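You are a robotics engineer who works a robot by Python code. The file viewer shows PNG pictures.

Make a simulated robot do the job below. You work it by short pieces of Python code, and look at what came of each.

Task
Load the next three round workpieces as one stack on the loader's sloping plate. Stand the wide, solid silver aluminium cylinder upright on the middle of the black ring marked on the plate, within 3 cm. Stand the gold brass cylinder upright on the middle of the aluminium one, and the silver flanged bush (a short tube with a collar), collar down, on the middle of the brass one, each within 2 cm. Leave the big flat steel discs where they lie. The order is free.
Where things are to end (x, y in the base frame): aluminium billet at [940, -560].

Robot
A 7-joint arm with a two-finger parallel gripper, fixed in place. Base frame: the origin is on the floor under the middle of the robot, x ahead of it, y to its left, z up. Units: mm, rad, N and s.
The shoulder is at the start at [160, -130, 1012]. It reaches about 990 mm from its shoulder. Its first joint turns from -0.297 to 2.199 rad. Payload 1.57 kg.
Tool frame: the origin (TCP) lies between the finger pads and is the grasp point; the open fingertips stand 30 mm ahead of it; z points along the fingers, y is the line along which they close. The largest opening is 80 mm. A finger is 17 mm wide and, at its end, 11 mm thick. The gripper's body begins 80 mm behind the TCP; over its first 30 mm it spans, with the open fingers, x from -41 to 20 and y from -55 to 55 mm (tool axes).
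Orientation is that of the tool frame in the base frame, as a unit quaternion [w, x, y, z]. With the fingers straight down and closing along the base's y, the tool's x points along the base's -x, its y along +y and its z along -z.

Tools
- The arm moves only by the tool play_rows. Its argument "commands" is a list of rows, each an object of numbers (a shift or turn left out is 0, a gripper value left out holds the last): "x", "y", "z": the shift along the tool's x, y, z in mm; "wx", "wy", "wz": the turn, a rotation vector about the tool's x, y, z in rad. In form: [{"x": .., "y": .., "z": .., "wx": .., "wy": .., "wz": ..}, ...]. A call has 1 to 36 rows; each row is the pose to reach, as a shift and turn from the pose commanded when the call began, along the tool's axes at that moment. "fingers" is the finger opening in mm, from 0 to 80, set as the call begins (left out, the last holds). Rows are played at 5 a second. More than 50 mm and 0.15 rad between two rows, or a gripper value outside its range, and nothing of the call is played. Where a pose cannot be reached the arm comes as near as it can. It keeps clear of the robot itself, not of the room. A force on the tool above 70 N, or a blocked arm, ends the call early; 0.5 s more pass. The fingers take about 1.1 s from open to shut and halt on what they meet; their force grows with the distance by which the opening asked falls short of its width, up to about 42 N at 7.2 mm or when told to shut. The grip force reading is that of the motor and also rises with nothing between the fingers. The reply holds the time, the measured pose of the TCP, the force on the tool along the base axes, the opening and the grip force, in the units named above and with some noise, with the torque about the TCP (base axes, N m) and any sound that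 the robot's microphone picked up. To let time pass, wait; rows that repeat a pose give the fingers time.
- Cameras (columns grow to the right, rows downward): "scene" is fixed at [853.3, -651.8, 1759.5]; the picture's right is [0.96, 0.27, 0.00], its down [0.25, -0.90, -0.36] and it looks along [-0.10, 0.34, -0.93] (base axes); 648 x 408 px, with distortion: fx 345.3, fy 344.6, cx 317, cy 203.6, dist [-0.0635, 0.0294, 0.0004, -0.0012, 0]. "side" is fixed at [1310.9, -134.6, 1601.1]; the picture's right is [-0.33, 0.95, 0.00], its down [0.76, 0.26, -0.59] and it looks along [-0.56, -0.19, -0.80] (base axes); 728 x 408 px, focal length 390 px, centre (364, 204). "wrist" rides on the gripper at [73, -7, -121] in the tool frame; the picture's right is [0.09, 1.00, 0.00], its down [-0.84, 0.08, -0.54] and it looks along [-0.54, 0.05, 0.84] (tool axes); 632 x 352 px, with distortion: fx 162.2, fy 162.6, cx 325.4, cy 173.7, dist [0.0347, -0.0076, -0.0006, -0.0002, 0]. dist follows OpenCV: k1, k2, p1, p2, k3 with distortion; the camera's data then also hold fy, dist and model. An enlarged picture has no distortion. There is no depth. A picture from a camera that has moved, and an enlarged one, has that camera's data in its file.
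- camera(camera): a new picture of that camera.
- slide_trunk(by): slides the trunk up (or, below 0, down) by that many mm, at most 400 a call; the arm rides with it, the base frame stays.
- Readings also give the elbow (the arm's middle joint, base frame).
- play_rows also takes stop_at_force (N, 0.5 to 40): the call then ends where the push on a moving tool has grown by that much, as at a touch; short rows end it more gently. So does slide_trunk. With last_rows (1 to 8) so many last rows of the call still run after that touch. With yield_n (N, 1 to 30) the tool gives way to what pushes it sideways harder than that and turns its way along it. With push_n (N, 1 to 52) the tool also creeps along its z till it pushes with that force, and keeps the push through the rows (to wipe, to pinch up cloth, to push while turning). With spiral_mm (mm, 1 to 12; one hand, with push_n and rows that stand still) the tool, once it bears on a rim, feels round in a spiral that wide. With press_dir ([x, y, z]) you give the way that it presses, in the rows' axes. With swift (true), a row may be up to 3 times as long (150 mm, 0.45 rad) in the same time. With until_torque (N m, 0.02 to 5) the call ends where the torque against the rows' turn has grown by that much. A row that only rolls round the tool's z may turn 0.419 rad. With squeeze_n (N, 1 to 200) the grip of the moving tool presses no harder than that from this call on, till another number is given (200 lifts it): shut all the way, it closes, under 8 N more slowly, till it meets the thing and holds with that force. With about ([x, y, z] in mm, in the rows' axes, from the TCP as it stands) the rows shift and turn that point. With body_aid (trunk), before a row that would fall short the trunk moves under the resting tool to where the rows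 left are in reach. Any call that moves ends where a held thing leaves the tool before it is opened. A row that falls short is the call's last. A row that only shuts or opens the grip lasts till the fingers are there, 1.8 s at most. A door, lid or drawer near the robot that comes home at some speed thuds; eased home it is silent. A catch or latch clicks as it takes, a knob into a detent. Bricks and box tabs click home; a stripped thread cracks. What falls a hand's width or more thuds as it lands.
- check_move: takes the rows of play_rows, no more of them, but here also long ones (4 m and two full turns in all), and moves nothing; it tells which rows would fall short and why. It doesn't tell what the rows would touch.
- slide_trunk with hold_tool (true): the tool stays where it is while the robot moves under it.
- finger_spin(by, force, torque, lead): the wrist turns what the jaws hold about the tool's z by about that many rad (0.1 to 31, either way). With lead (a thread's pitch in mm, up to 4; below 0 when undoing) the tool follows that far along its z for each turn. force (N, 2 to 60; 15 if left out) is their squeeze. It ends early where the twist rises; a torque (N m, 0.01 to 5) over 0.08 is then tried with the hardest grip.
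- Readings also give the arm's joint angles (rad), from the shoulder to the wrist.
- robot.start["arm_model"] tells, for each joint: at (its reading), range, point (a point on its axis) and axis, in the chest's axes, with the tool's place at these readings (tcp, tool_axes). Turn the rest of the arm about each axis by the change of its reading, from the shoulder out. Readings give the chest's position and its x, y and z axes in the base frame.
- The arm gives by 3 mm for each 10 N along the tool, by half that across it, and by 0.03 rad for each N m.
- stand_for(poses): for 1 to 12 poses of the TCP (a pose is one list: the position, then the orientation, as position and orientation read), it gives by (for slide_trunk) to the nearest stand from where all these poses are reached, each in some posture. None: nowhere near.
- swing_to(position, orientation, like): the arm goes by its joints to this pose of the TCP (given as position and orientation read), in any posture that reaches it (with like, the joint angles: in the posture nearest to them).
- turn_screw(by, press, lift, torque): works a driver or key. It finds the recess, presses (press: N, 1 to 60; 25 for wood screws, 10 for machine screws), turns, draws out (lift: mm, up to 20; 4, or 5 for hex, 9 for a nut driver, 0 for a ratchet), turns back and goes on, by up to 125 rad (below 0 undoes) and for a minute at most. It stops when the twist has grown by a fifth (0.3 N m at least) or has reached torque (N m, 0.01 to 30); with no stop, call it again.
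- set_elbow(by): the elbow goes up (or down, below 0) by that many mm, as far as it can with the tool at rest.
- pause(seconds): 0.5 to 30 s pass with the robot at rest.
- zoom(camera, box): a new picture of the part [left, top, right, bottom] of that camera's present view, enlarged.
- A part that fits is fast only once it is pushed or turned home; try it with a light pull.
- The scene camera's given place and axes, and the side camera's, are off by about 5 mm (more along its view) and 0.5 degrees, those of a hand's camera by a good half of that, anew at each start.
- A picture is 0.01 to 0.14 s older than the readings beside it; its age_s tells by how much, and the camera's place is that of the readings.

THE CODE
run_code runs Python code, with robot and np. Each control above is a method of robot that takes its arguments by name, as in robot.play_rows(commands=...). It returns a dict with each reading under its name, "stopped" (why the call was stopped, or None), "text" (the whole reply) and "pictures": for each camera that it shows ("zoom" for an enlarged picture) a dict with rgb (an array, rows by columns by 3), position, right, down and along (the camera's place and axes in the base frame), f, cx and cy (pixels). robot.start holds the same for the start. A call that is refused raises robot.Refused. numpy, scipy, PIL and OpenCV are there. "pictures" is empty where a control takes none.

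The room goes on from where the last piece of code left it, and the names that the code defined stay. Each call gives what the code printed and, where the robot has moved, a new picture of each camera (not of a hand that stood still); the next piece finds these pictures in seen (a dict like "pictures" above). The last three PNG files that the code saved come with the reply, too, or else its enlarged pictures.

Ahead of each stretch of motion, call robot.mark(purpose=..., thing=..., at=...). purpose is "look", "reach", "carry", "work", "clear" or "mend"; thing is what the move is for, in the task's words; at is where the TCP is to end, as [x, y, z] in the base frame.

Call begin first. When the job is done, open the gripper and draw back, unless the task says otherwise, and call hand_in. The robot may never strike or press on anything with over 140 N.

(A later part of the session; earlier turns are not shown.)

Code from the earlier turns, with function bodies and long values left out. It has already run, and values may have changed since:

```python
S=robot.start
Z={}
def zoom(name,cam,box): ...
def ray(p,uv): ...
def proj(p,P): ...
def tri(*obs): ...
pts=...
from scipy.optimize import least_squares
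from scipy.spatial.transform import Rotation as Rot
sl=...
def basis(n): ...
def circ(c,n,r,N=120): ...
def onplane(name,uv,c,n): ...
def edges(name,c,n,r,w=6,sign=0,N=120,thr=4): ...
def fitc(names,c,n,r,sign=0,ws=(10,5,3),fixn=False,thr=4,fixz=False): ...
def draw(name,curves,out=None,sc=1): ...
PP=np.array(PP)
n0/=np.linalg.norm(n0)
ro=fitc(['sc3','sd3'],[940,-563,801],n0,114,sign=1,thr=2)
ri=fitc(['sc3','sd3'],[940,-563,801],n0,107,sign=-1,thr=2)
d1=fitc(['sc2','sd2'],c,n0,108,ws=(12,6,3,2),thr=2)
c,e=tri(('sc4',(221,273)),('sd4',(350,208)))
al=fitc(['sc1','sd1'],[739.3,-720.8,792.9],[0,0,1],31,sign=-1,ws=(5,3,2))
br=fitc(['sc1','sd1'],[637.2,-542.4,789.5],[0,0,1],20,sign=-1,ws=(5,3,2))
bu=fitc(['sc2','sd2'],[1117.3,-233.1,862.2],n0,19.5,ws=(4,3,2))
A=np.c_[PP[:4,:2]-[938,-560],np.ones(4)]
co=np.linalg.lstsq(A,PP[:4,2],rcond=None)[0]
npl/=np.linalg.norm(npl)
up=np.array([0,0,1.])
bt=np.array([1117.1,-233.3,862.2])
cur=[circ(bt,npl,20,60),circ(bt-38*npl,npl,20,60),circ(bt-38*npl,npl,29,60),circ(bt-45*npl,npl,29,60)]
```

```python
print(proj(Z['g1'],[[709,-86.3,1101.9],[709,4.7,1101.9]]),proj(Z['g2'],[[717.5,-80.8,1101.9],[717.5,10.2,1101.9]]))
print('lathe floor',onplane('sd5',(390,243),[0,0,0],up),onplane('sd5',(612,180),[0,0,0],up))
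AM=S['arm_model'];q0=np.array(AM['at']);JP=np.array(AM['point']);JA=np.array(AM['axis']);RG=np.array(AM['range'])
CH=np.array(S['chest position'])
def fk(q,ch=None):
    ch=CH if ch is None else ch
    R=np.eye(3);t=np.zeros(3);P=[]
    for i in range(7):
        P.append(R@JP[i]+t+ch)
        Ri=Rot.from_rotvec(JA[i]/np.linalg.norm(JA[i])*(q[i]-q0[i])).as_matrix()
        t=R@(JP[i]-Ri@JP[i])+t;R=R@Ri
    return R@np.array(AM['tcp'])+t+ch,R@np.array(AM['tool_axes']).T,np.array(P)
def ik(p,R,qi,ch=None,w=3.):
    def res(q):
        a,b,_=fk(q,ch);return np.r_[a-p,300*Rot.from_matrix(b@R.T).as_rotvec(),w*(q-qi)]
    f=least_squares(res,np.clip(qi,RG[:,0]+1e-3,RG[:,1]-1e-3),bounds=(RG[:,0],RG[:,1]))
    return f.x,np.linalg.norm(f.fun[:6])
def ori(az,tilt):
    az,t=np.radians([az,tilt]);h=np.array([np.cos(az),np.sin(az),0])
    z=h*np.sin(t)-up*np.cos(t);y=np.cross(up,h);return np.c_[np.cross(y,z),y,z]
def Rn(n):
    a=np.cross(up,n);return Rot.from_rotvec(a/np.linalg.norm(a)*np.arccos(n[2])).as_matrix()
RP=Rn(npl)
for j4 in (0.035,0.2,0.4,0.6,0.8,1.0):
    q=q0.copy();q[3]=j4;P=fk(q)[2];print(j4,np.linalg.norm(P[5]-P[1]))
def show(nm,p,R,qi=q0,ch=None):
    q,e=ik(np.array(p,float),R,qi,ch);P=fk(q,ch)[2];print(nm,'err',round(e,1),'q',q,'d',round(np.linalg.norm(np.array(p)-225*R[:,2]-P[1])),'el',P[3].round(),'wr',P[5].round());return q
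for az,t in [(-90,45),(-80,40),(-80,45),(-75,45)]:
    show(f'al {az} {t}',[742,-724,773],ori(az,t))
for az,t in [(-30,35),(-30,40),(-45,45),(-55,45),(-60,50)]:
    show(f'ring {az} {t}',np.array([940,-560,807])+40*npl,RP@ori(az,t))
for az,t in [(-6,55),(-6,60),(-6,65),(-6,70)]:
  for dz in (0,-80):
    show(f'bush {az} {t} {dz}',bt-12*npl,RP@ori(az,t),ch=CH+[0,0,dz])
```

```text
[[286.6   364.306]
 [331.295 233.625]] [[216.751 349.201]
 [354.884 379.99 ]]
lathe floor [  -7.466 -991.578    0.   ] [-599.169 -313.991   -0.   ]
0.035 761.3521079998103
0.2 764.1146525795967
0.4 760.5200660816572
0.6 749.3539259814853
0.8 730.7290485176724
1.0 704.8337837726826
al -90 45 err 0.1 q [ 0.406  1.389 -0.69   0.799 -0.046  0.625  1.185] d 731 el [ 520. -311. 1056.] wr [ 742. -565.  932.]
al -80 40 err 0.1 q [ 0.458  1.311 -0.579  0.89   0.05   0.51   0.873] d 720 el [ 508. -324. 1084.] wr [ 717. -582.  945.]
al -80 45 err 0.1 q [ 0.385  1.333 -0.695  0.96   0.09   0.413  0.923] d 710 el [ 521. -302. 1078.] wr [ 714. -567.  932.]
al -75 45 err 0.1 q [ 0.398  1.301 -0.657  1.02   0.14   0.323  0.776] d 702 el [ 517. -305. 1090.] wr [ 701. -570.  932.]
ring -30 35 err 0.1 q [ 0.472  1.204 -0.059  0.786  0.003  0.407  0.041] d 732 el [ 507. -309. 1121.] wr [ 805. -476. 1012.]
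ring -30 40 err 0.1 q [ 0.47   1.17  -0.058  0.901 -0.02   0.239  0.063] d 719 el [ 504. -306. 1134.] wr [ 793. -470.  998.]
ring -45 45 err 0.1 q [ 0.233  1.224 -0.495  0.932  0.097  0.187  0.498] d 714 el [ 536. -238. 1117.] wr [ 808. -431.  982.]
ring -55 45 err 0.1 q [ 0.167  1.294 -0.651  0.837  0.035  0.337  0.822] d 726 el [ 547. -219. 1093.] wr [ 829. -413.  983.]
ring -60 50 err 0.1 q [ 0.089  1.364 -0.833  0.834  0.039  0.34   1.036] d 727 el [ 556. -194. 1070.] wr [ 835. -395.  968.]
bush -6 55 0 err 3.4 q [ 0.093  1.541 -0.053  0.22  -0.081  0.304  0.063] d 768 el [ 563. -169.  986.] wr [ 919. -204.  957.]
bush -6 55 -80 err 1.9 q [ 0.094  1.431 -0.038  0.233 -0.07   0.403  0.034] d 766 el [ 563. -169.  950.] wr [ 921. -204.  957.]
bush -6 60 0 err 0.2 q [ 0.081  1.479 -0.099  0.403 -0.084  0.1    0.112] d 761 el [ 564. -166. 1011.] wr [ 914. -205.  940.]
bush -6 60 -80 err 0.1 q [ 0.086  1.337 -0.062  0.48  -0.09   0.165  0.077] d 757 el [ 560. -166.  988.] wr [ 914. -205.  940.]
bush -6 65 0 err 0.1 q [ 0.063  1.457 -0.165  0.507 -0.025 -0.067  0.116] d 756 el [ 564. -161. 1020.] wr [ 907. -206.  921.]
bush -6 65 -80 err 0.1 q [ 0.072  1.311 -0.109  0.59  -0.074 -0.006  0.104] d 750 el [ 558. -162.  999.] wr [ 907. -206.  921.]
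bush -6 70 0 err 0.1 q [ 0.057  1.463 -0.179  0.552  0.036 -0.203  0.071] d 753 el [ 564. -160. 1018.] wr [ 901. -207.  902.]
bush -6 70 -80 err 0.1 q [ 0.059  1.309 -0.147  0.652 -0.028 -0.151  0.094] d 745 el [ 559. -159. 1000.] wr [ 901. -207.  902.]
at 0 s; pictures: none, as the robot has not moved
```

```python
obs={k:list(v) for k,v in {**pts,**sl}.items() if k!='ring'}
for k,o in {'al':('w1',(122,236)),'br':('w1',(265.5,117)),'sp1':('w1',(315,191.5)),'sp2':('w1',(477.5,294)),'sp3':('w1',(524.5,307)),'pin2':('w2',(291,131)),'s1a':('w2',(333.5,194)),'s3a':('w2',(69,203)),'bolt1':('w2',(527,193)),'bolt2':('w2',(550,219.5))}.items(): obs[k].append(o)
obs['post']=[('sd1',(329,127)),('sc1',(196,239)),('w1',(157,101))]
known=[('g1',(283,371),[709,-86.3,1101.9]),('g1',(327,239),[709,4.7,1101.9]),('g2',(215,358),[717.5,-80.8,1101.9]),('g2',(353,387),[717.5,10.2,1101.9])]
def camof(p):
    return 0 if abs(p['position'][2]-1759.5)<.2 else 1 if abs(p['position'][2]-1601.1)<.2 else 2
def corr(p,x):
    i=camof(p);e=x[6*i:6*i+6];M=np.c_[p['right'],p['down'],p['along']];M2=M@Rot.from_rotvec(e[3:]).as_matrix()
    q=dict(p);q['position']=p['position']+M@e[:3];q['right'],q['down'],q['along']=M2.T;return q
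def bundle():
    ks=list(obs);X0=np.array([tri(*obs[k])[0] for k in ks])
    sg=np.array([3,3,6,.006,.006,.006]*2+[2,2,3,.0035,.0035,.0035])
    def res(x):
        r=[x[:18]/sg];C={n:corr(Z[n],x) for n in {n for k in ks for n,_ in obs[k]}|{n for n,_,_ in known}}
        for k,P in zip(ks,x[18:].reshape(-1,3)):
            for n,uv in obs[k]: r.append((proj(C[n],P)[0]-uv)/1.0)
        for n,uv,P in known: r.append((proj(C[n],P)[0]-uv)/3.)
        return np.concatenate(r)
    f=least_squares(res,np.r_[np.zeros(18),X0.ravel()],x_scale=np.r_[sg,np.ones(X0.size)],loss='soft_l1')
    print(f.x[:18].reshape(3,6),'rms',np.sqrt((f.fun[18:]**2).mean()))
    return f.x[:18],dict(zip(ks,f.x[18:].reshape(-1,3)))
XC,W=bundle()
for k in('al','br','bush','post','sp1','pin1','pin2'):print(k,W[k])
nW=np.array([.733,.68,0]);print('sill top',onplane('sd1',(100,33),[635,-690,735],nW))

def quatR(q): return Rot.from_quat([q[1],q[2],q[3],q[0]]).as_matrix()
cmd=[np.array(S['position'],float),quatR(S['orientation'])]
def path(ctrl,R1,vmax=42,wmax=.13,rs=(0,1),nmin=3,start=None):
    # Bezier from the commanded pose through control points; eased in and out
    p0,R0=start or cmd
    C=np.array([p0]+[np.array(c,float) for c in ctrl]);t=np.linspace(0,1,400)
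    from math import comb
    n=len(C)-1;B=sum(comb(n,i)*np.outer(t**i*(1-t)**(n-i),C[i]) for i in range(n+1))
    L=np.r_[0,np.cumsum(np.linalg.norm(np.diff(B,axis=0),axis=1))];rv=Rot.from_matrix(R0.T@R1).as_rotvec()
    for N in range(nmin,37):
        k=(np.arange(N)+.5);ramp=min(3.,N/2);v=np.minimum(1,np.minimum(k,N-k)/ramp);s=np.cumsum(v)/v.sum()
        P=np.array([np.interp(s*L[-1],L,B[:,j]) for j in range(3)]).T
        a=np.clip((s-rs[0])/(rs[1]-rs[0]),0,1);a=.5*a+.5*a*a*(3-2*a)
        if np.linalg.norm(np.diff(np.r_[[p0],P],axis=0),axis=1).max()<=vmax and np.diff(np.r_[0,a]).max()*np.linalg.norm(rv)<=wmax:break
    return [(p,R0@Rot.from_rotvec(rv*x).as_matrix()) for p,x in zip(P,a)]
def rows(ps):
    p0,R0=cmd;o=[]
    for p,R in ps:
        d=R0.T@(p-p0);w=Rot.from_matrix(R0.T@R).as_rotvec()
        o.append(dict(zip(('x','y','z','wx','wy','wz'),map(float,np.r_[d,w]))))
    return o
def play(ps,**kw):
    global last
    r=robot.play_rows(commands=rows(ps),**kw);last=r
    if r['stopped']: cmd[:]=[np.array(r['position'],float),quatR(r['orientation'])]
    else: cmd[:]=[ps[-1][0].copy(),ps[-1][1].copy()]
    print(r['text']);print('off',np.array(r['position'])-ps[-1][0],Rot.from_matrix(quatR(r['orientation'])@ps[-1][1].T).as_rotvec());return r
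RA=ori(-97,50);GA=W['al']-[0,0,19]-10*RA[:,2];preA=GA-85*RA[:,2]
pa=path([preA-170*RA[:,2]],RA,rs=(0,.92));pb=path([GA],RA,start=[preA,RA],vmax=25)
print(len(pa),preA,GA);print(robot.check_move(commands=rows(pa+pb))['text'])
q=q0
for i,(p,R) in enumerate(pa+pb):
    if i%3==0 or i==len(pa+pb)-1:q=show(str(p.round()),p,R,q)
```

```text
[[ 1.975 -2.247  1.129  0.     0.    -0.   ]
 [-0.119 -2.835 -4.546  0.002  0.     0.   ]
 [-0.596 -0.62  -4.883  0.001  0.001  0.002]] rms 0.3569307515424381
al [ 742.438 -716.425  805.99 ]
br [ 641.354 -539.892  802.064]
bush [1116.735 -233.019  869.74 ]
post [ 638.955 -686.238  747.967]
sp1 [ 698.168 -587.756  749.17 ]
pin1 [ 836.753 -496.414  815.054]
pin2 [ 922.667 -439.809  818.553]
sill top [ 698.399 -758.341  841.008]
23 [ 751.307 -644.194  848.055] [ 743.372 -708.822  793.418]
every row is in reach
[ 709.  -39. 1130.] err 0.0 q [-0.158  0.411  0.009  1.299 -0.008  1.429  0.175] d 653 el [ 355.  -98. 1366.] wr [ 709.  -39. 1355.]
[ 716.  -95. 1110.] err 0.0 q [-0.129  0.388 -0.051  1.395 -0.06   1.311  0.242] d 633 el [ 348. -107. 1371.] wr [ 704.  -79. 1334.]
[ 725. -167. 1084.] err 0.0 q [-0.135  0.381 -0.158  1.501 -0.172  1.143  0.46 ] d 610 el [ 345. -111. 1372.] wr [ 697. -119. 1302.]
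[ 734. -239. 1058.] err 0.0 q [-0.184  0.424 -0.307  1.565 -0.316  0.999  0.787] d 595 el [ 359. -105. 1364.] wr [ 700. -151. 1262.]
[ 742. -311. 1032.] err 0.0 q [-0.236  0.537 -0.482  1.562 -0.423  0.913  1.135] d 596 el [ 394.  -92. 1341.] wr [ 718. -184. 1216.]
[ 751. -383. 1005.] err 0.0 q [-0.226  0.702 -0.622  1.482 -0.445  0.888  1.41 ] d 614 el [ 443.  -88. 1300.] wr [ 746. -229. 1169.]
[ 760. -455.  979.] err 0.0 q [-0.139  0.872 -0.691  1.338 -0.415  0.905  1.576] d 645 el [ 488. -109. 1249.] wr [ 776. -286. 1127.]
[ 767. -511.  959.] err 0.0 q [-0.028  0.962 -0.682  1.223 -0.392  0.891  1.571] d 668 el [ 509. -144. 1218.] wr [ 788. -340. 1103.]
[ 750. -659.  836.] err 0.0 q [ 0.268  1.237 -0.625  0.978 -0.364  0.735  1.523] d 708 el [ 531. -255. 1115.] wr [ 771. -487.  981.]
[ 744. -705.  796.] err 0.0 q [ 0.38   1.357 -0.6    0.8   -0.351  0.746  1.49 ] d 731 el [ 524. -299. 1067.] wr [ 765. -534.  941.]
[ 743. -709.  793.] err 0.0 q [ 0.39   1.367 -0.598  0.782 -0.35   0.749  1.487] d 733 el [ 523. -302. 1063.] wr [ 764. -538.  938.]
at 0 s; pictures: scene, wrist, side
```

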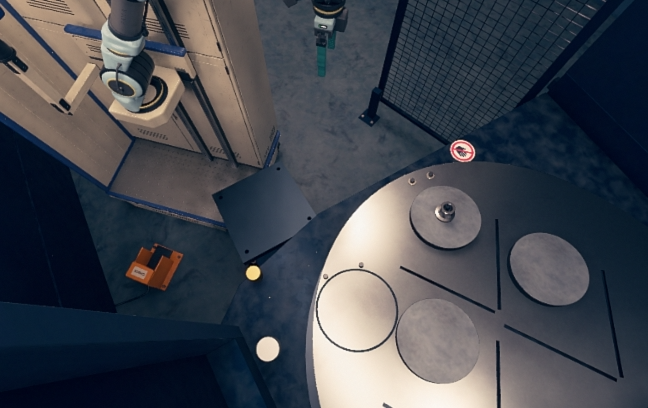

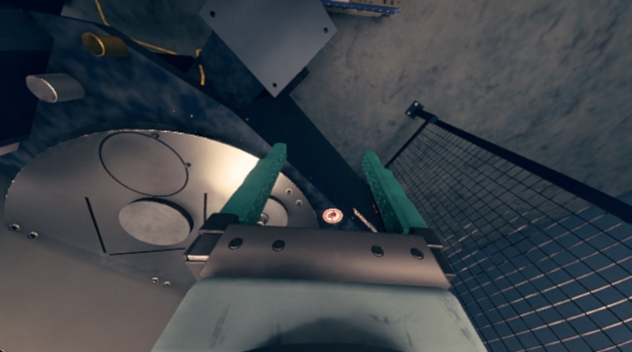

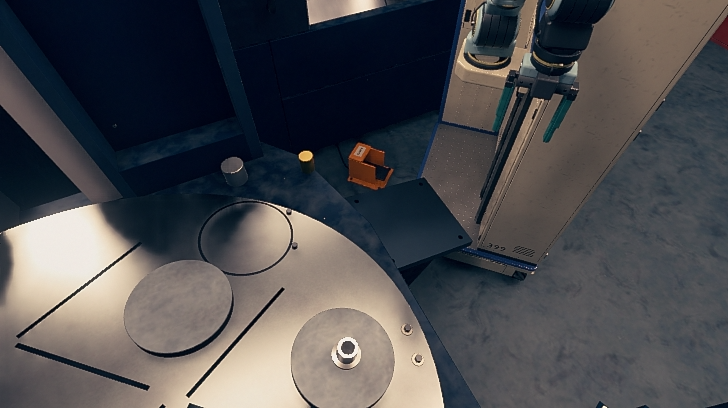

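```python
pa=path([preA-170*RA[:,2],preA],RA,rs=(0,.92))
c=robot.check_move(commands=rows(pa))['text'];print(len(pa),c)
assert 'every row is in reach' in c
robot.mark(purpose='reach',thing='aluminium cylinder',at=GA.round(1).tolist())
r=play(pa,fingers=76)
```

```text
23 every row is in reach
t: 5.8
position: [751.6, -643.7, 849.3]
orientation: [0.279, 0.678, 0.601, -0.319]
force: [0.0, 0.7, 0.7]
ft_torque: [0.04, -0.01, -0.01]
grip_width: 76.1
grasp_force: 0.0
joint angles: [0.244, 1.194, -0.607, 1.021, -0.4, 0.747, 1.543]
elbow: [530.7, -244.2, 1131.1]
joints allow a turn about the tool's z of: [2.094, -4.887]
trunk travel left (down, up): [-587.0, 203.0]
chest position: [161.3, 0.3, 1012.0]
chest axes: [[1.0, 0.0, -0.0007], [0.0, 1.0, 0.0002], [0.0007, -0.0002, 1.0]]
off [0.293 0.494 1.245] [-0.002  0.005 -0.   ]
at 6 s; pictures: scene, wrist, side
```

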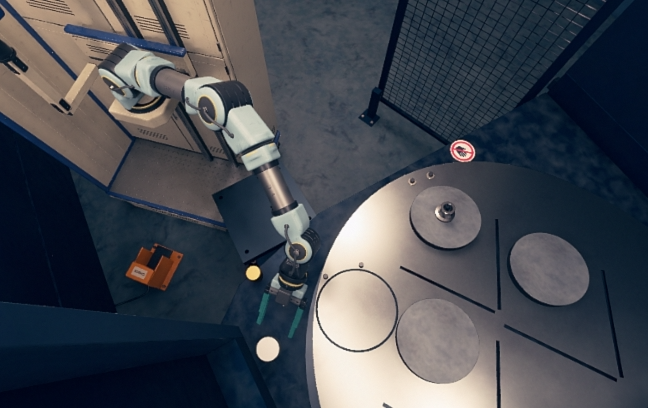

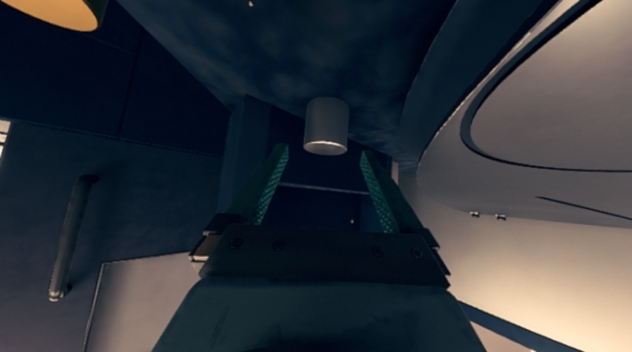

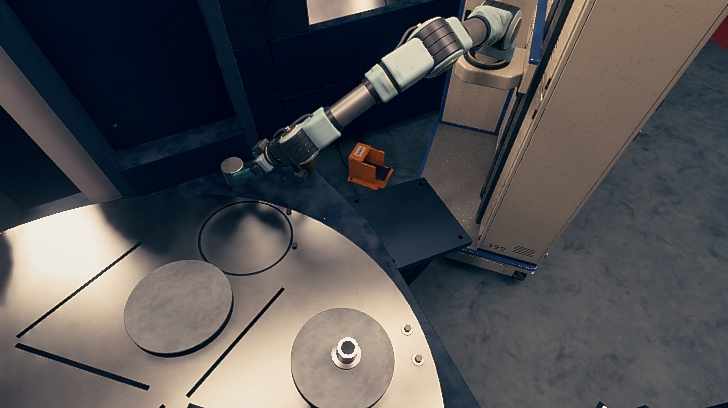

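```python
Z['wA']=seen['wrist']
zoom('w3','wrist',[230,70,420,180]);zoom('sc6','scene',[230,280,330,370]);zoom('sd6','side',[205,135,335,205])
cur=[circ(W['al']-[0,0,z],up,29.6,60) for z in (1,57)]
def fingers(r):
    p=np.array(r['position']);R=quatR(r['orientation']);g=r['grip_width']/2
    return np.array([p+R@[x,s*y,30] for s in(-1,1) for x in(-8.5,8.5) for y in (g,g+11)])
cur.append(fingers(last))
for n in('w3','sc6','sd6'):
    Z['t']=corr(Z[n],XC);Z['t']['rgb']=(255*(Z[n]['rgb']/255.)**.65).astype(np.uint8);draw('t',cur,out=n+'_d',sc=2)
```

```text
w3 (351, 632, 3) {'position': array([ 761.6, -505.4,  870.3]), 'right': array([ 0.995, -0.061, -0.073]), 'down': array([ 0.065, -0.13 ,  0.989]), 'along': array([-0.07 , -0.99 , -0.125]), 'f': 525.6, 'cx': 317.1, 'cy': 330.6, 'age_s': 0.03}
sc6 (411, 648, 3) {'position': array([ 853.3, -651.8, 1759.5]), 'right': array([0.963, 0.269, 0.   ]), 'down': array([ 0.251, -0.899, -0.358]), 'along': array([-0.096,  0.345, -0.934]), 'f': 1531.5, 'cx': 490.2, 'cy': -340.8, 'age_s': 0.02}
sd6 (408, 728, 3) {'position': array([1310.9, -134.6, 1601.1]), 'right': array([-0.327,  0.945,  0.   ]), 'down': array([ 0.76 ,  0.263, -0.594]), 'along': array([-0.561, -0.194, -0.804]), 'f': 2185.0, 'cx': 890.4, 'cy': 394.4, 'age_s': 0.032}
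at 6 s; pictures: w3_d.png, sc6_d.png, sd6_d.png
```

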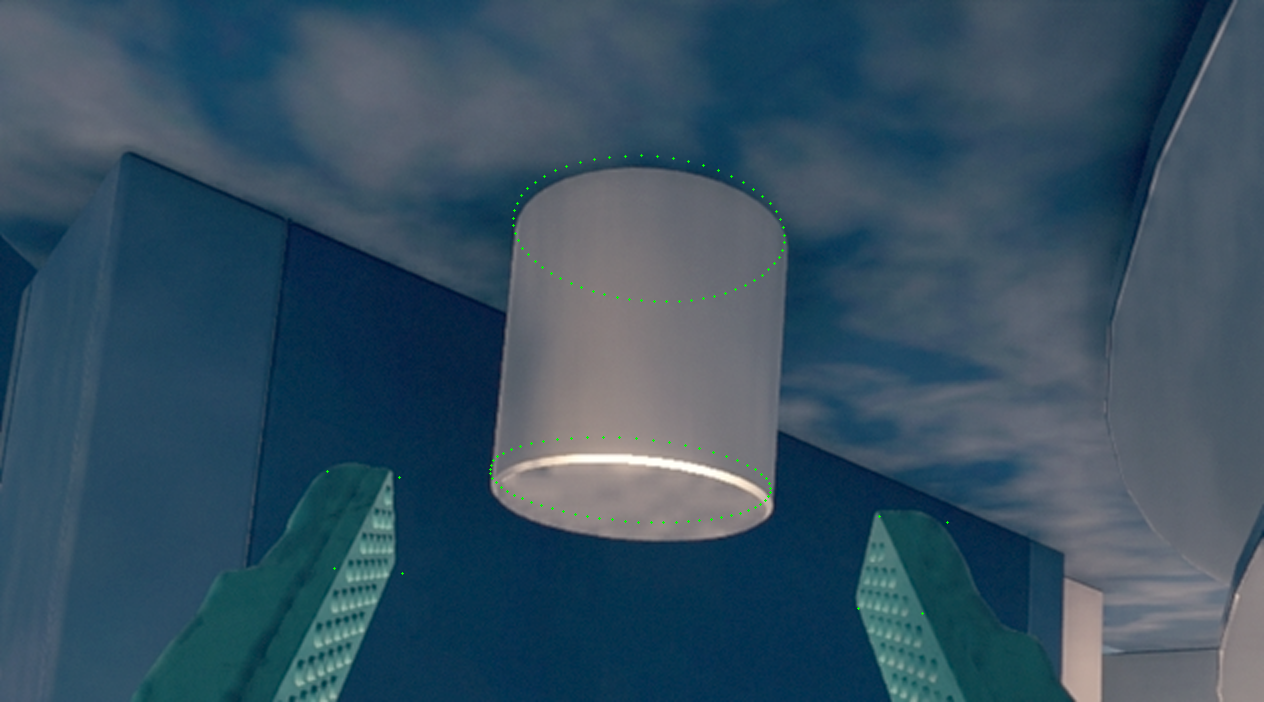

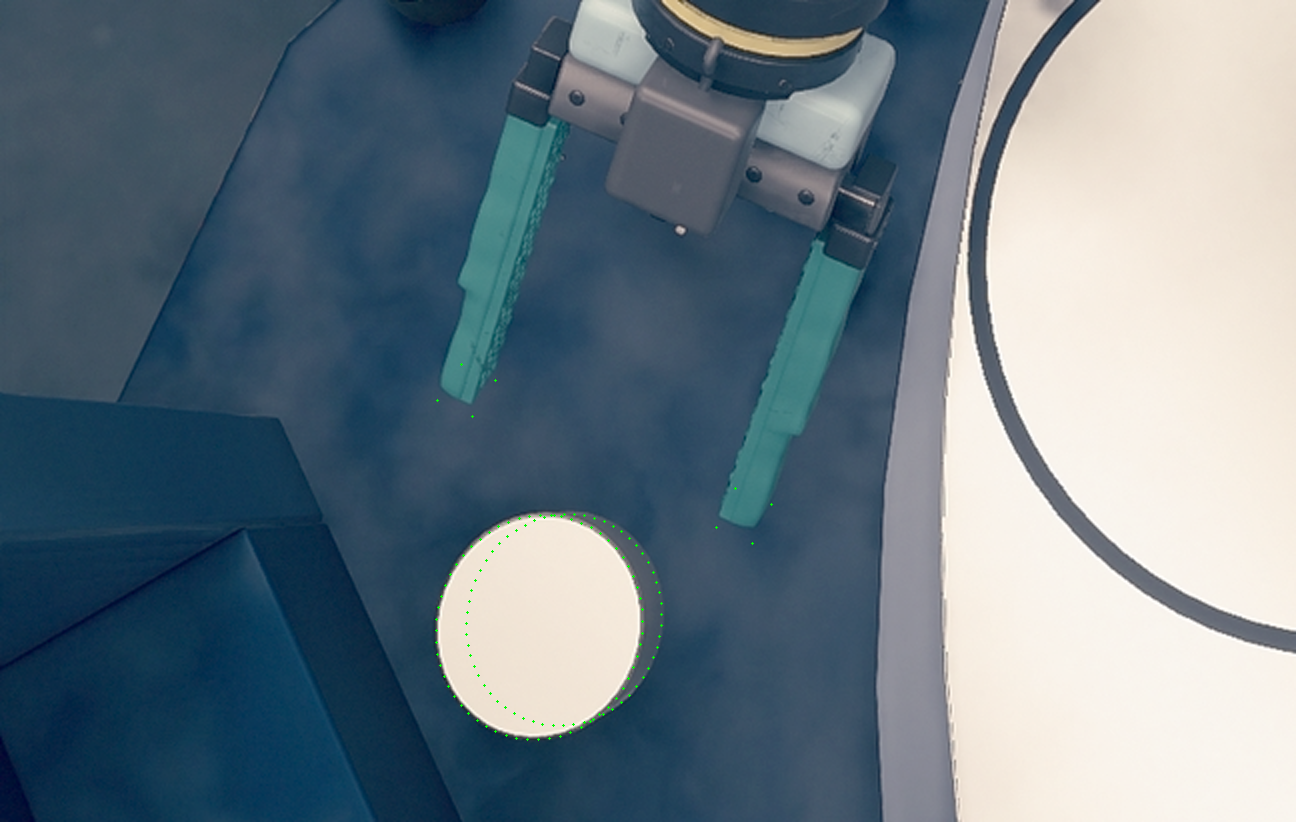

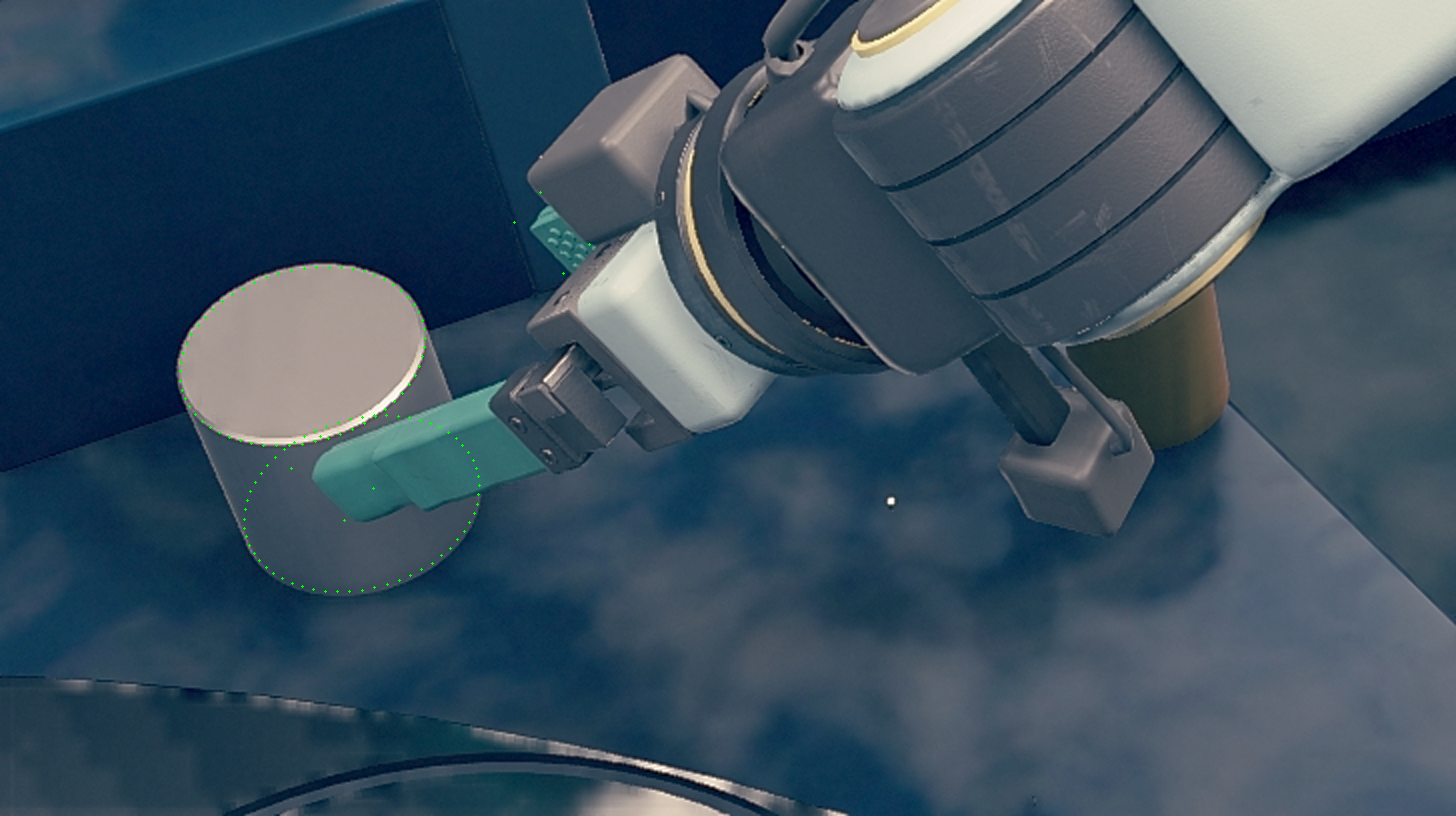

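```python
obs['al'].append(('w3',(316,249.5)));obs['post'].append(('w3',(63,76)));obs['sp1'].append(('wA',(250.5,3.5)));obs['s3a'].append(('wA',(537,197)))
p=np.array(last['position']);R=quatR(last['orientation']);g=38
known+= [('w3',(195,235.5),p+R@[8.5,-g,29.5]),('w3',(439,256),p+R@[8.5,g,29.5]),('w3',(197.5,282),p+R@[-8,-g,29.5]),('w3',(428,299),p+R@[-8,g,29.5]),
 ('sc6',(235,201),p+R@[-8,-g,29.5]),('sc6',(360,258),p+R@[-8,g,29.5]),('sd6',(265.5,114),p+R@[8,-g,29.5]),('sd6',(274,103.5),p+R@[-8,-g,29.5]),('sd6',(159,229),p+R@[-8,g,29.5])]
XC,W=bundle()
for k in('al','br','bush','post','sp1','pin1','pin2'):print(k,W[k])
for n,uv,P in known: print(n,(proj(corr(Z[n],XC),P)[0]-uv).round(1),end='; ')
for n in list(Z):
    if not n.endswith('_c') and n!='t': Z[n+'_c']=corr(Z[n],XC)
PP=np.array([W[k] for k in sl]);A=np.c_[PP[:,:2]-[940,-560],np.ones(4)];co=np.linalg.lstsq(A,PP[:,2],rcond=None)[0];print('\nplane',co,A@co-PP[:,2])
ro=fitc(['sc3_c','sd3_c'],[938,-557,co[2]],npl,108.3,sign=1,thr=2)
cur=[circ(W['al']-[0,0,z],up,29.4,60) for z in (1,57)]+[fingers(last)]
Z['t']=dict(Z['w3_c']);Z['t']['rgb']=(255*(Z['w3']['rgb']/255.)**.65).astype(np.uint8);draw('t',cur,out='w3_d',sc=2)
```

```text
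[[ 1.764 -2.001 -1.552 -0.     0.001 -0.   ]
 [ 0.071 -2.146 -6.898  0.003 -0.001  0.001]
 [ 0.063  0.315 -6.633  0.001 -0.001  0.001]] rms 1.2327447570467414
al [ 743.112 -718.045  808.565]
br [ 641.675 -541.427  804.157]
bush [1117.72  -234.079  870.81 ]
post [ 639.477 -687.553  751.174]
sp1 [ 698.708 -589.389  751.611]
pin1 [ 837.292 -497.915  816.804]
pin2 [ 923.387 -441.205  820.272]
g1 [-0.9 -1.9]; g1 [-0.1 -0.5]; g2 [-1.  -0.5]; g2 [-2.1  0.8]; w3 [4.2 1. ]; w3 [-1.7  0.3]; w3 [3.3 1.1]; w3 [-1.1  1.8]; sc6 [1.8 2.4]; sc6 [-1.5  0.5]; sd6 [19.8 25.1]; sd6 [-11.9  11.5]; sd6 [ 6.9 -7.5]; 
plane [  0.091  -0.096 822.44 ] [ 0.029 -0.132  0.128 -0.025]
['sc3_c', 'sd3_c'] c [ 938.38  -559.114  820.284] n [-0.1    0.101  0.99 ] tilt 8.17 r 108.6 med 0.16 {'sc3_c': 120, 'sd3_c': 111}
at 6 s; pictures: w3_d.png
```

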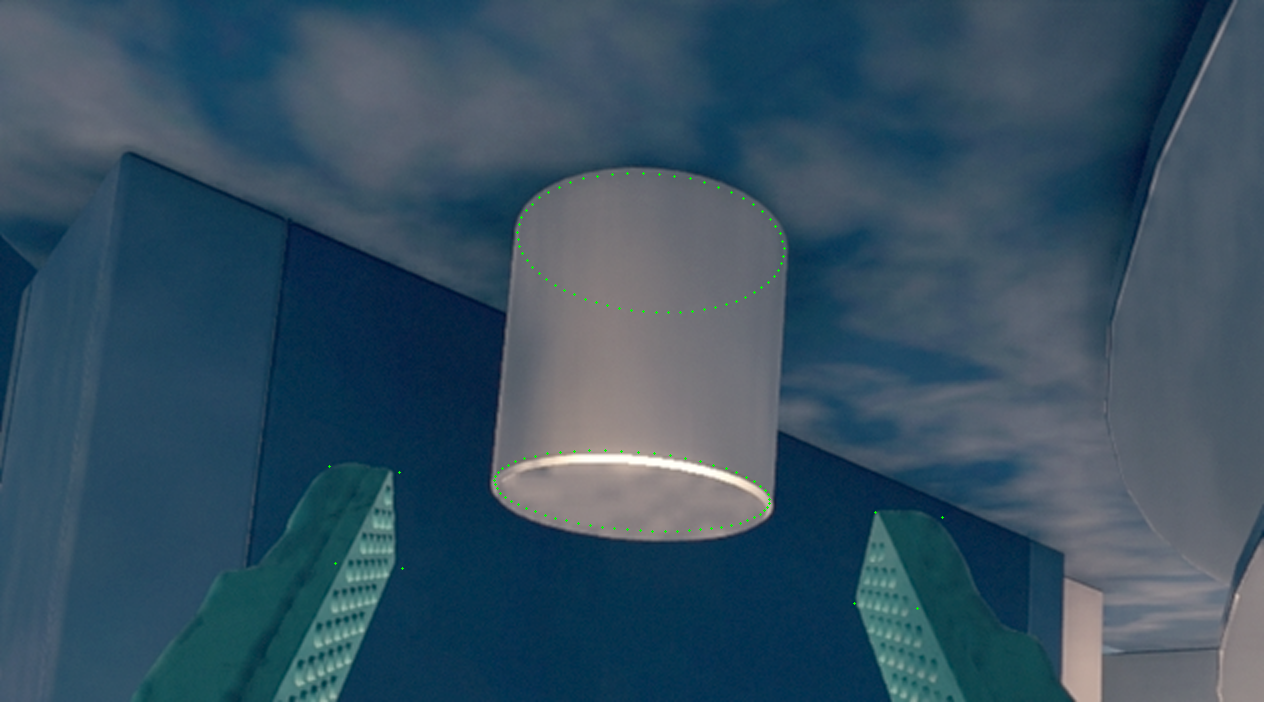

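```python
known=[k for k in known if k[0]!='sd6']
XC,W=bundle()
for k in('al','br','bush','post'):print(k,W[k])
ALT=np.array([743.,-717.6,809.]);TZ=750.5
GA=ALT-[0,0,20]-10*RA[:,2]
print('wall gap',min((GA+RA@[x,y,30]-W['post'])@nW for x in(-8.5,8.5) for y in(-49,49)))
robot.mark(purpose='reach',thing='aluminium cylinder',at=GA.round(1).tolist())
r=play(path([GA],RA,vmax=22))
if not r['stopped'] and np.linalg.norm(r['force'])<4:
    r=play([(GA,RA)],fingers=0)
```

```text
[[ 1.631 -2.089 -2.207 -0.001  0.001 -0.   ]
 [-0.123 -2.018 -7.67   0.004 -0.001  0.002]
 [ 0.236  0.436 -6.285  0.001 -0.002  0.001]] rms 0.4268055873273823
al [ 743.025 -718.667  808.536]
br [ 641.6   -541.83   804.128]
bush [1118.058 -234.36   870.626]
post [ 639.257 -688.148  751.025]
wall gap 8.542383603065767
t: 7.6
position: [744.1, -710.7, 796.0]
orientation: [0.279, 0.678, 0.601, -0.318]
force: [-0.1, -0.6, 0.1]
ft_torque: [-0.03, -0.01, 0.02]
grip_width: 76.1
grasp_force: 0.1
joint angles: [0.4, 1.361, -0.576, 0.771, -0.374, 0.764, 1.487]
elbow: [521.8, -305.9, 1062.7]
joints allow a turn about the tool's z of: [1.745, -4.712]
trunk travel left (down, up): [-587.0, 203.0]
chest position: [160.4, -0.3, 1010.9]
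chest axes: [[1.0, 0.0, -0.0007], [0.0, 1.0, 0.0004], [0.0007, -0.0004, 1.0]]
off [ 0.166 -0.703  0.572] [-0.001  0.004  0.   ]
t: 9.1
position: [744.4, -710.2, 795.7]
orientation: [0.279, 0.679, 0.601, -0.316]
force: [-0.5, 0.8, 1.1]
mean force: [0.34, 0.51, 0.12]
ft_torque: [0.04, -0.05, 0.01]
grip_width: 59.1
grasp_force: 41.7
joint angles: [0.398, 1.358, -0.574, 0.778, -0.372, 0.757, 1.489]
elbow: [521.7, -307.3, 1066.5]
joints allow a turn about the tool's z of: [1.745, -4.712]
trunk travel left (down, up): [-587.0, 203.0]
chest position: [160.4, -0.2, 1010.9]
chest axes: [[1.0, 0.0, -0.0007], [0.0, 1.0, 0.0003], [0.0007, -0.0003, 1.0]]
off [ 0.466 -0.203  0.272] [0.002 0.001 0.   ]
at 9 s; pictures: scene, wrist, side
```

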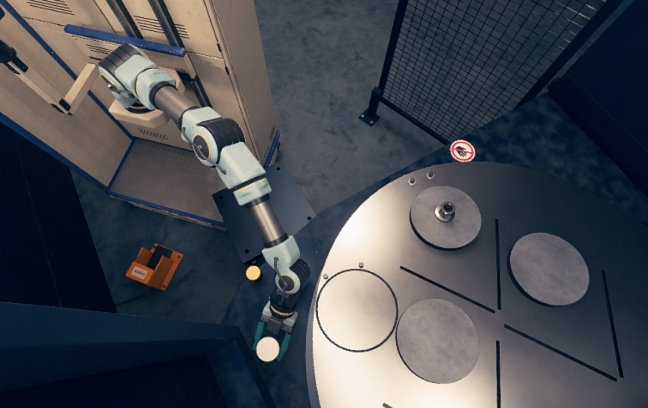

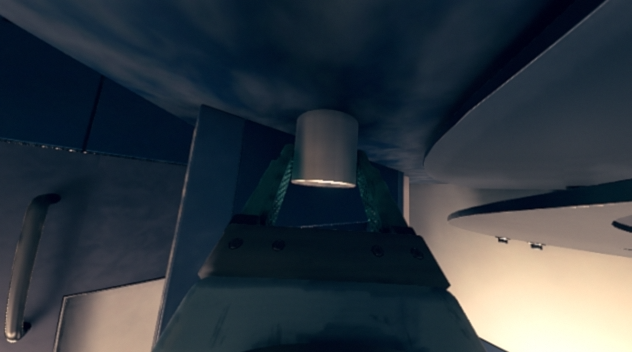

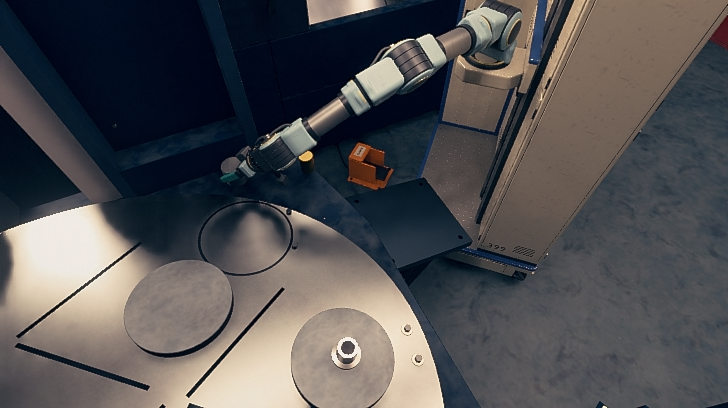

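```python
for n in list(Z):
    if not n.endswith('_c') and n!='t': Z[n+'_c']=corr(Z[n],XC)
Z['wG']=seen['wrist']
ro=fitc(['sc3_c','sd3_c'],[938,-559,821],npl,108.3,sign=1,thr=2)
PP=np.array([W[k] for k in sl]);A=np.c_[PP[:,:2]-[940,-560],np.ones(4)];print(np.linalg.lstsq(A,PP[:,2],rcond=None)[0])
npl=np.array([-0.096,0.099,0.99]);npl/=np.linalg.norm(npl);RP=Rn(npl)
def meas(r=None):
    r=r or last;return np.array(r['position'],float),quatR(r['orientation'])
p,R=meas();offA=R.T@(np.array([743.2,-718,TZ])-p);axA=R.T@up
RING=np.array([940.,-560.5,821.])
RA2=RP@ori(-62,50);PA=RING-RA2@offA;pre=PA+14*npl
ps=path([GA+[3,12,175],pre+120*npl+[-25,-20,0],pre],RA2,vmax=36,rs=(.12,.92))
for p,R in ps:
    b=p+R@offA;c=p+R@[73,-7,-121];print(b.round(),round((b-RING)@npl),c.round(),round((c-RING)@npl))
c=robot.check_move(commands=rows(ps+[(PA-8*npl,RA2)]))['text'];print(c)
```

```text
['sc3_c', 'sd3_c'] c [ 938.481 -559.633  820.25 ] n [-0.1    0.101  0.99 ] tilt 8.18 r 108.67 med 0.16 {'sc3_c': 120, 'sd3_c': 111}
[  0.091  -0.097 822.256]
[ 743. -717.  756.] -61 [ 754. -570.  823.] 19
[ 744. -716.  773.] -44 [ 755. -568.  840.] 35
[ 748. -710.  800.] -17 [ 758. -563.  867.] 63
[ 758. -701.  831.] 13 [ 760. -552.  896.] 93
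[ 772. -687.  858.] 40 [ 765. -538.  922.] 119
[ 791. -670.  881.] 63 [ 771. -521.  941.] 139
[ 814. -650.  897.] 78 [ 781. -502.  955.] 153
[ 839. -629.  905.] 87 [ 793. -483.  960.] 160
[ 866. -607.  906.] 87 [ 808. -465.  958.] 158
[ 892. -587.  897.] 77 [ 823. -448.  946.] 146
[ 916. -571.  878.] 58 [ 838. -436.  925.] 125
[ 931. -562.  856.] 35 [ 850. -429.  902.] 102
[ 937. -560.  840.] 19 [ 856. -427.  887.] 86
[ 939. -559.  835.] 14 [ 858. -426.  881.] 81
every row is in reach
at 9 s; pictures: scene, wrist, side
```

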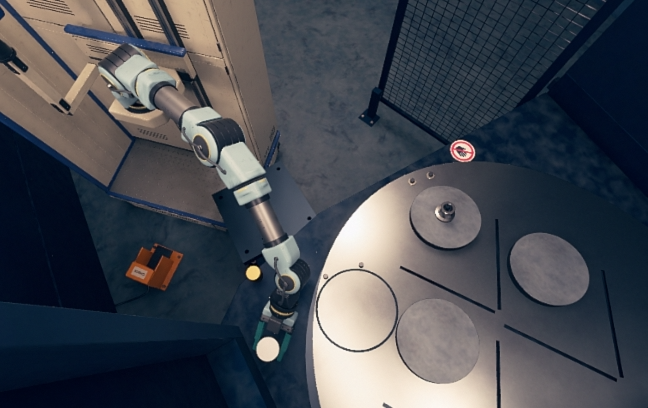

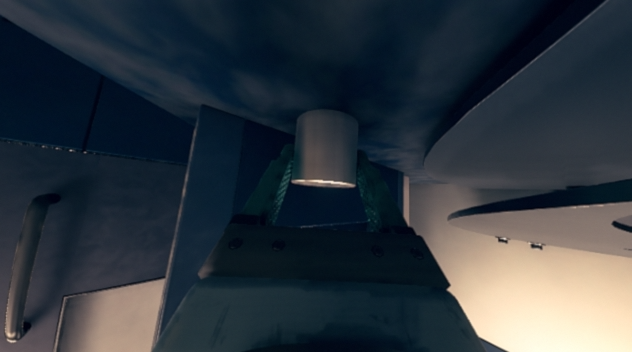

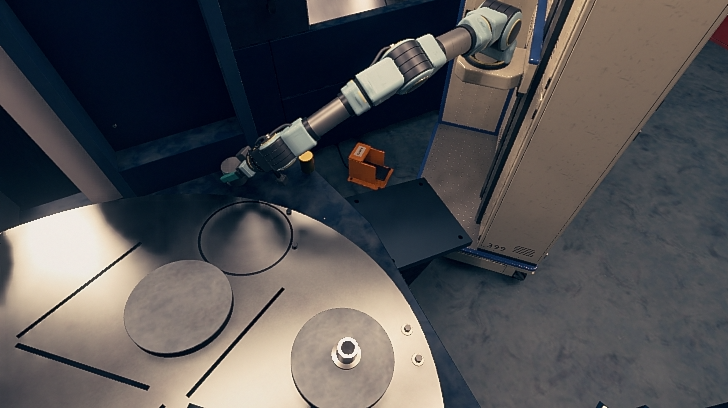

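```python
robot.mark(purpose='carry',thing='aluminium cylinder',at=PA.round(1).tolist())
r=play(ps)
def zz(n,cam,box,cur=(),gam=.7):
    p=robot.zoom(camera=cam,box=box)['pictures']['zoom'];Z[n]=p;Z[n+'_c']=corr(p,XC)
    Z['t']=dict(Z[n+'_c']);Z['t']['rgb']=(255*(p['rgb']/255.)**gam).astype(np.uint8);draw('t',cur,out=n+'_d',sc=2)
p,R=meas();b=p+R@offA;ax=R@axA;print(b,ax)
cur=[circ(b,ax,30,60),circ(b+58*ax,ax,30,60),circ(RING,npl,108.5)]
zz('w4','wrist',[200,60,450,210],cur);zz('sd7','side',[185,170,315,285],cur);zz('sc7','scene',[300,250,420,360],cur)
```

```text
t: 11.0
position: [804.0, -647.2, 937.7]
orientation: [0.346, 0.589, 0.672, -0.286]
force: [-1.2, 0.0, -0.1]
ft_torque: [0.06, 0.02, -0.02]
grip_width: 13.6
grasp_force: 0.1
joint angles: [0.267, 1.072, -0.539, 1.002, -0.487, 0.62, 1.36]
elbow: [512.4, -248.6, 1176.9]
joints allow a turn about the tool's z of: [2.269, -4.538]
trunk travel left (down, up): [-588.0, 202.0]
chest position: [160.6, -1.2, 1012.8]
chest axes: [[1.0, -0.0001, -0.0006], [0.0001, 1.0, 0.0002], [0.0006, -0.0002, 1.0]]
heard: thud
stopped in row 7: the held thing left the tool; the commanded pose is now the measured one
off [-126.788  -99.66    59.136] [ 0.067  0.038 -0.346]
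[ 806.343 -657.581  893.067] [-0.032  0.056  0.998]
at 11 s; pictures: scene, wrist, side, w4_d.png, sd7_d.png, sc7_d.png
```

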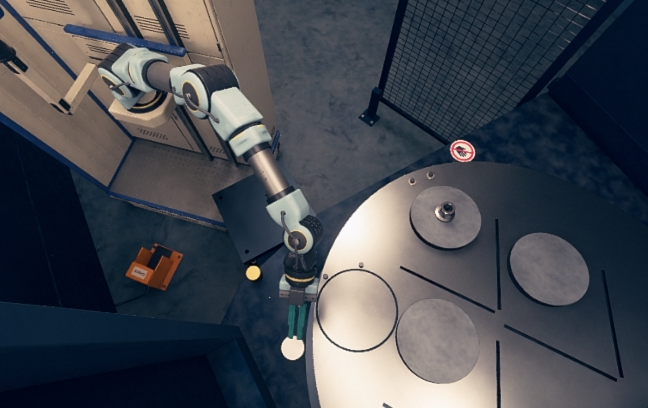

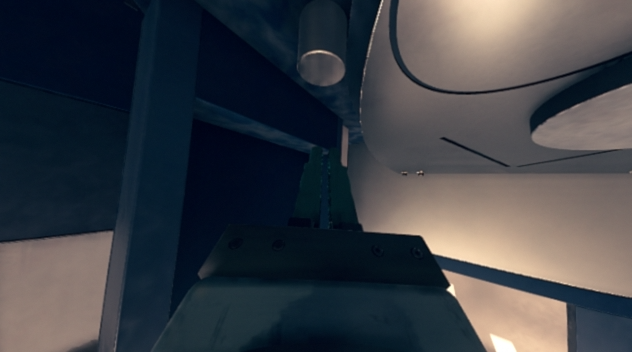

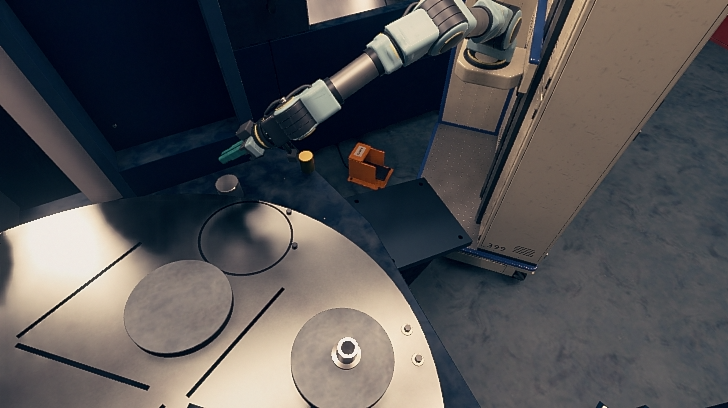

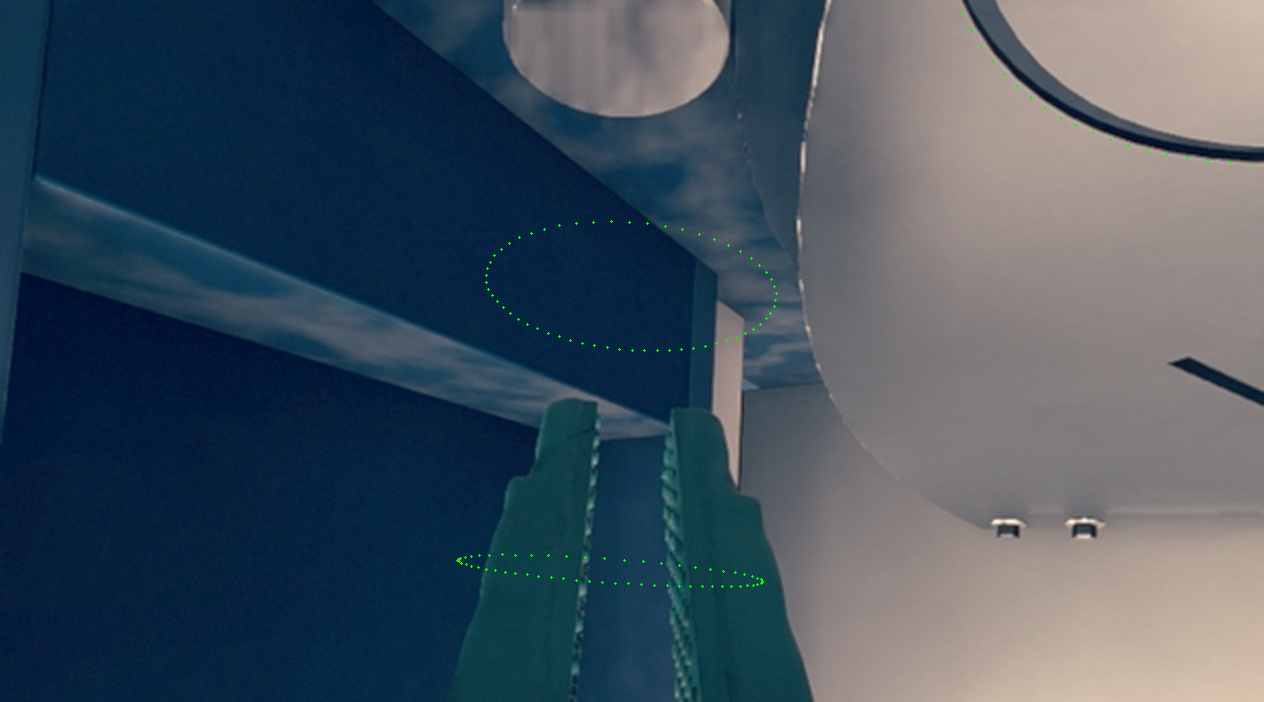

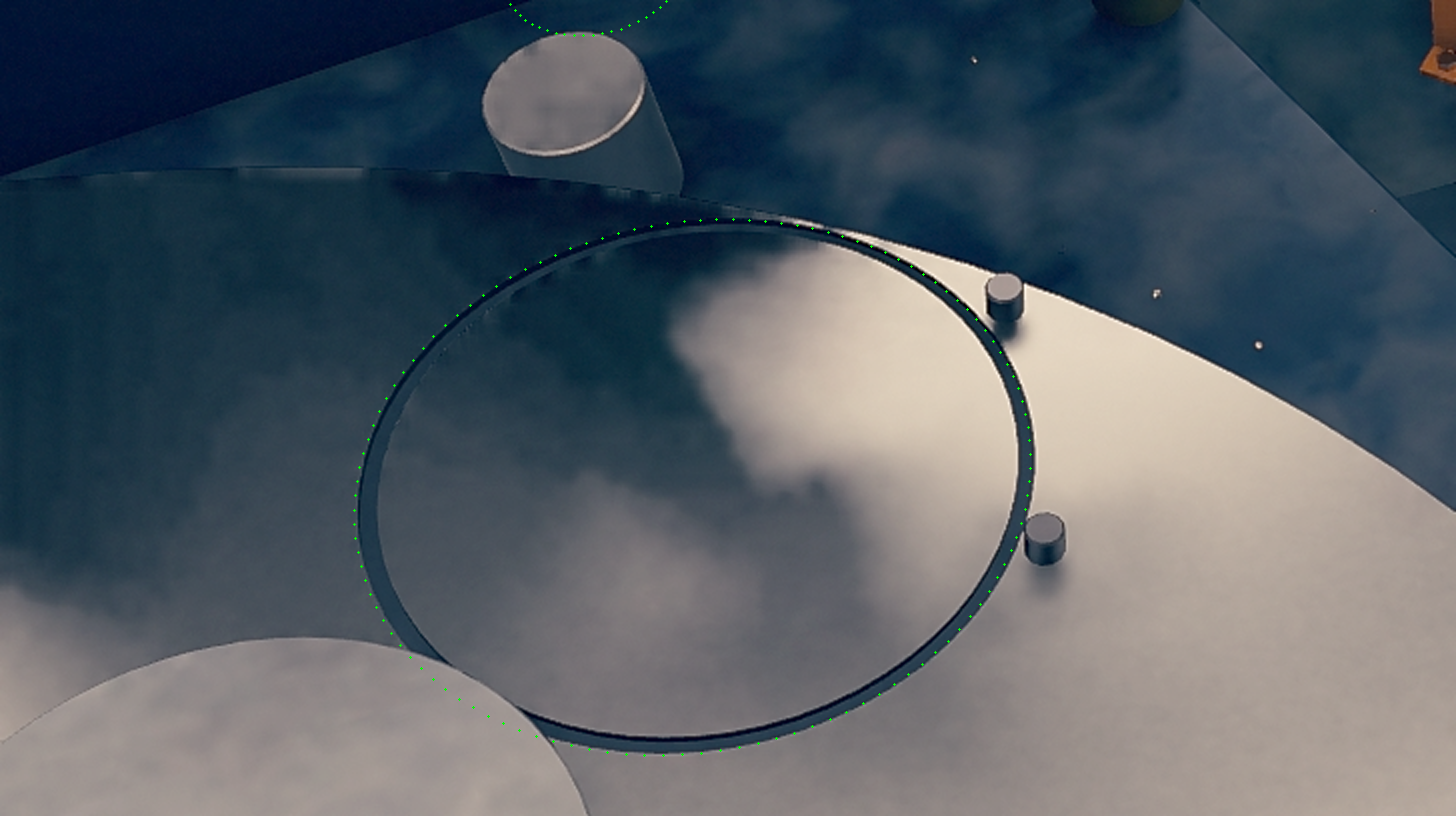

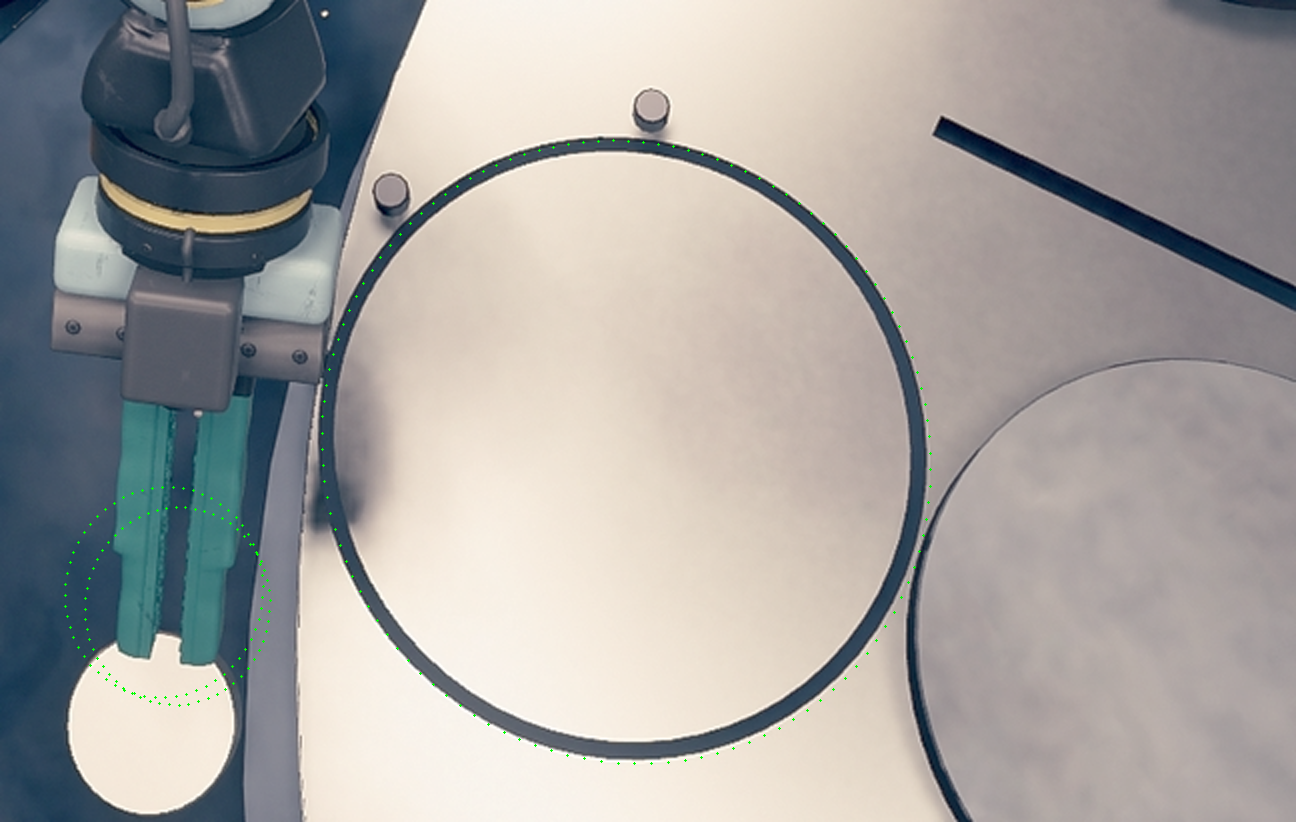

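```python
Z['wD']=seen['wrist'];Z['wD_c']=corr(Z['wD'],XC)
zz('w5','wrist',[240,0,440,112]);zz('sd8','side',[180,150,290,212]);zz('sc8','scene',[245,305,355,385])
c,e=tri(('sc7_c',(76,361)),('sd7_c',(281.5,46)),('w4_c',(308,18)));print(c,e)
al2=fitc(['sc8_c','sd8_c','w5_c'],c,up,29.5,sign=-1,ws=(8,4,2),thr=2,fixn=True)
```

```text
[ 804.981 -697.474  808.027] [0.5, 1.1, 1.5]
['sc8_c', 'sd8_c', 'w5_c'] c [ 804.303 -698.08   808.49 ] n [0. 0. 1.] tilt 0.0 r 29.87 med 0.19 {'sc8_c': 36, 'sd8_c': 113, 'w5_c': 78}
at 11 s; pictures: w5_d.png, sd8_d.png, sc8_d.png
```

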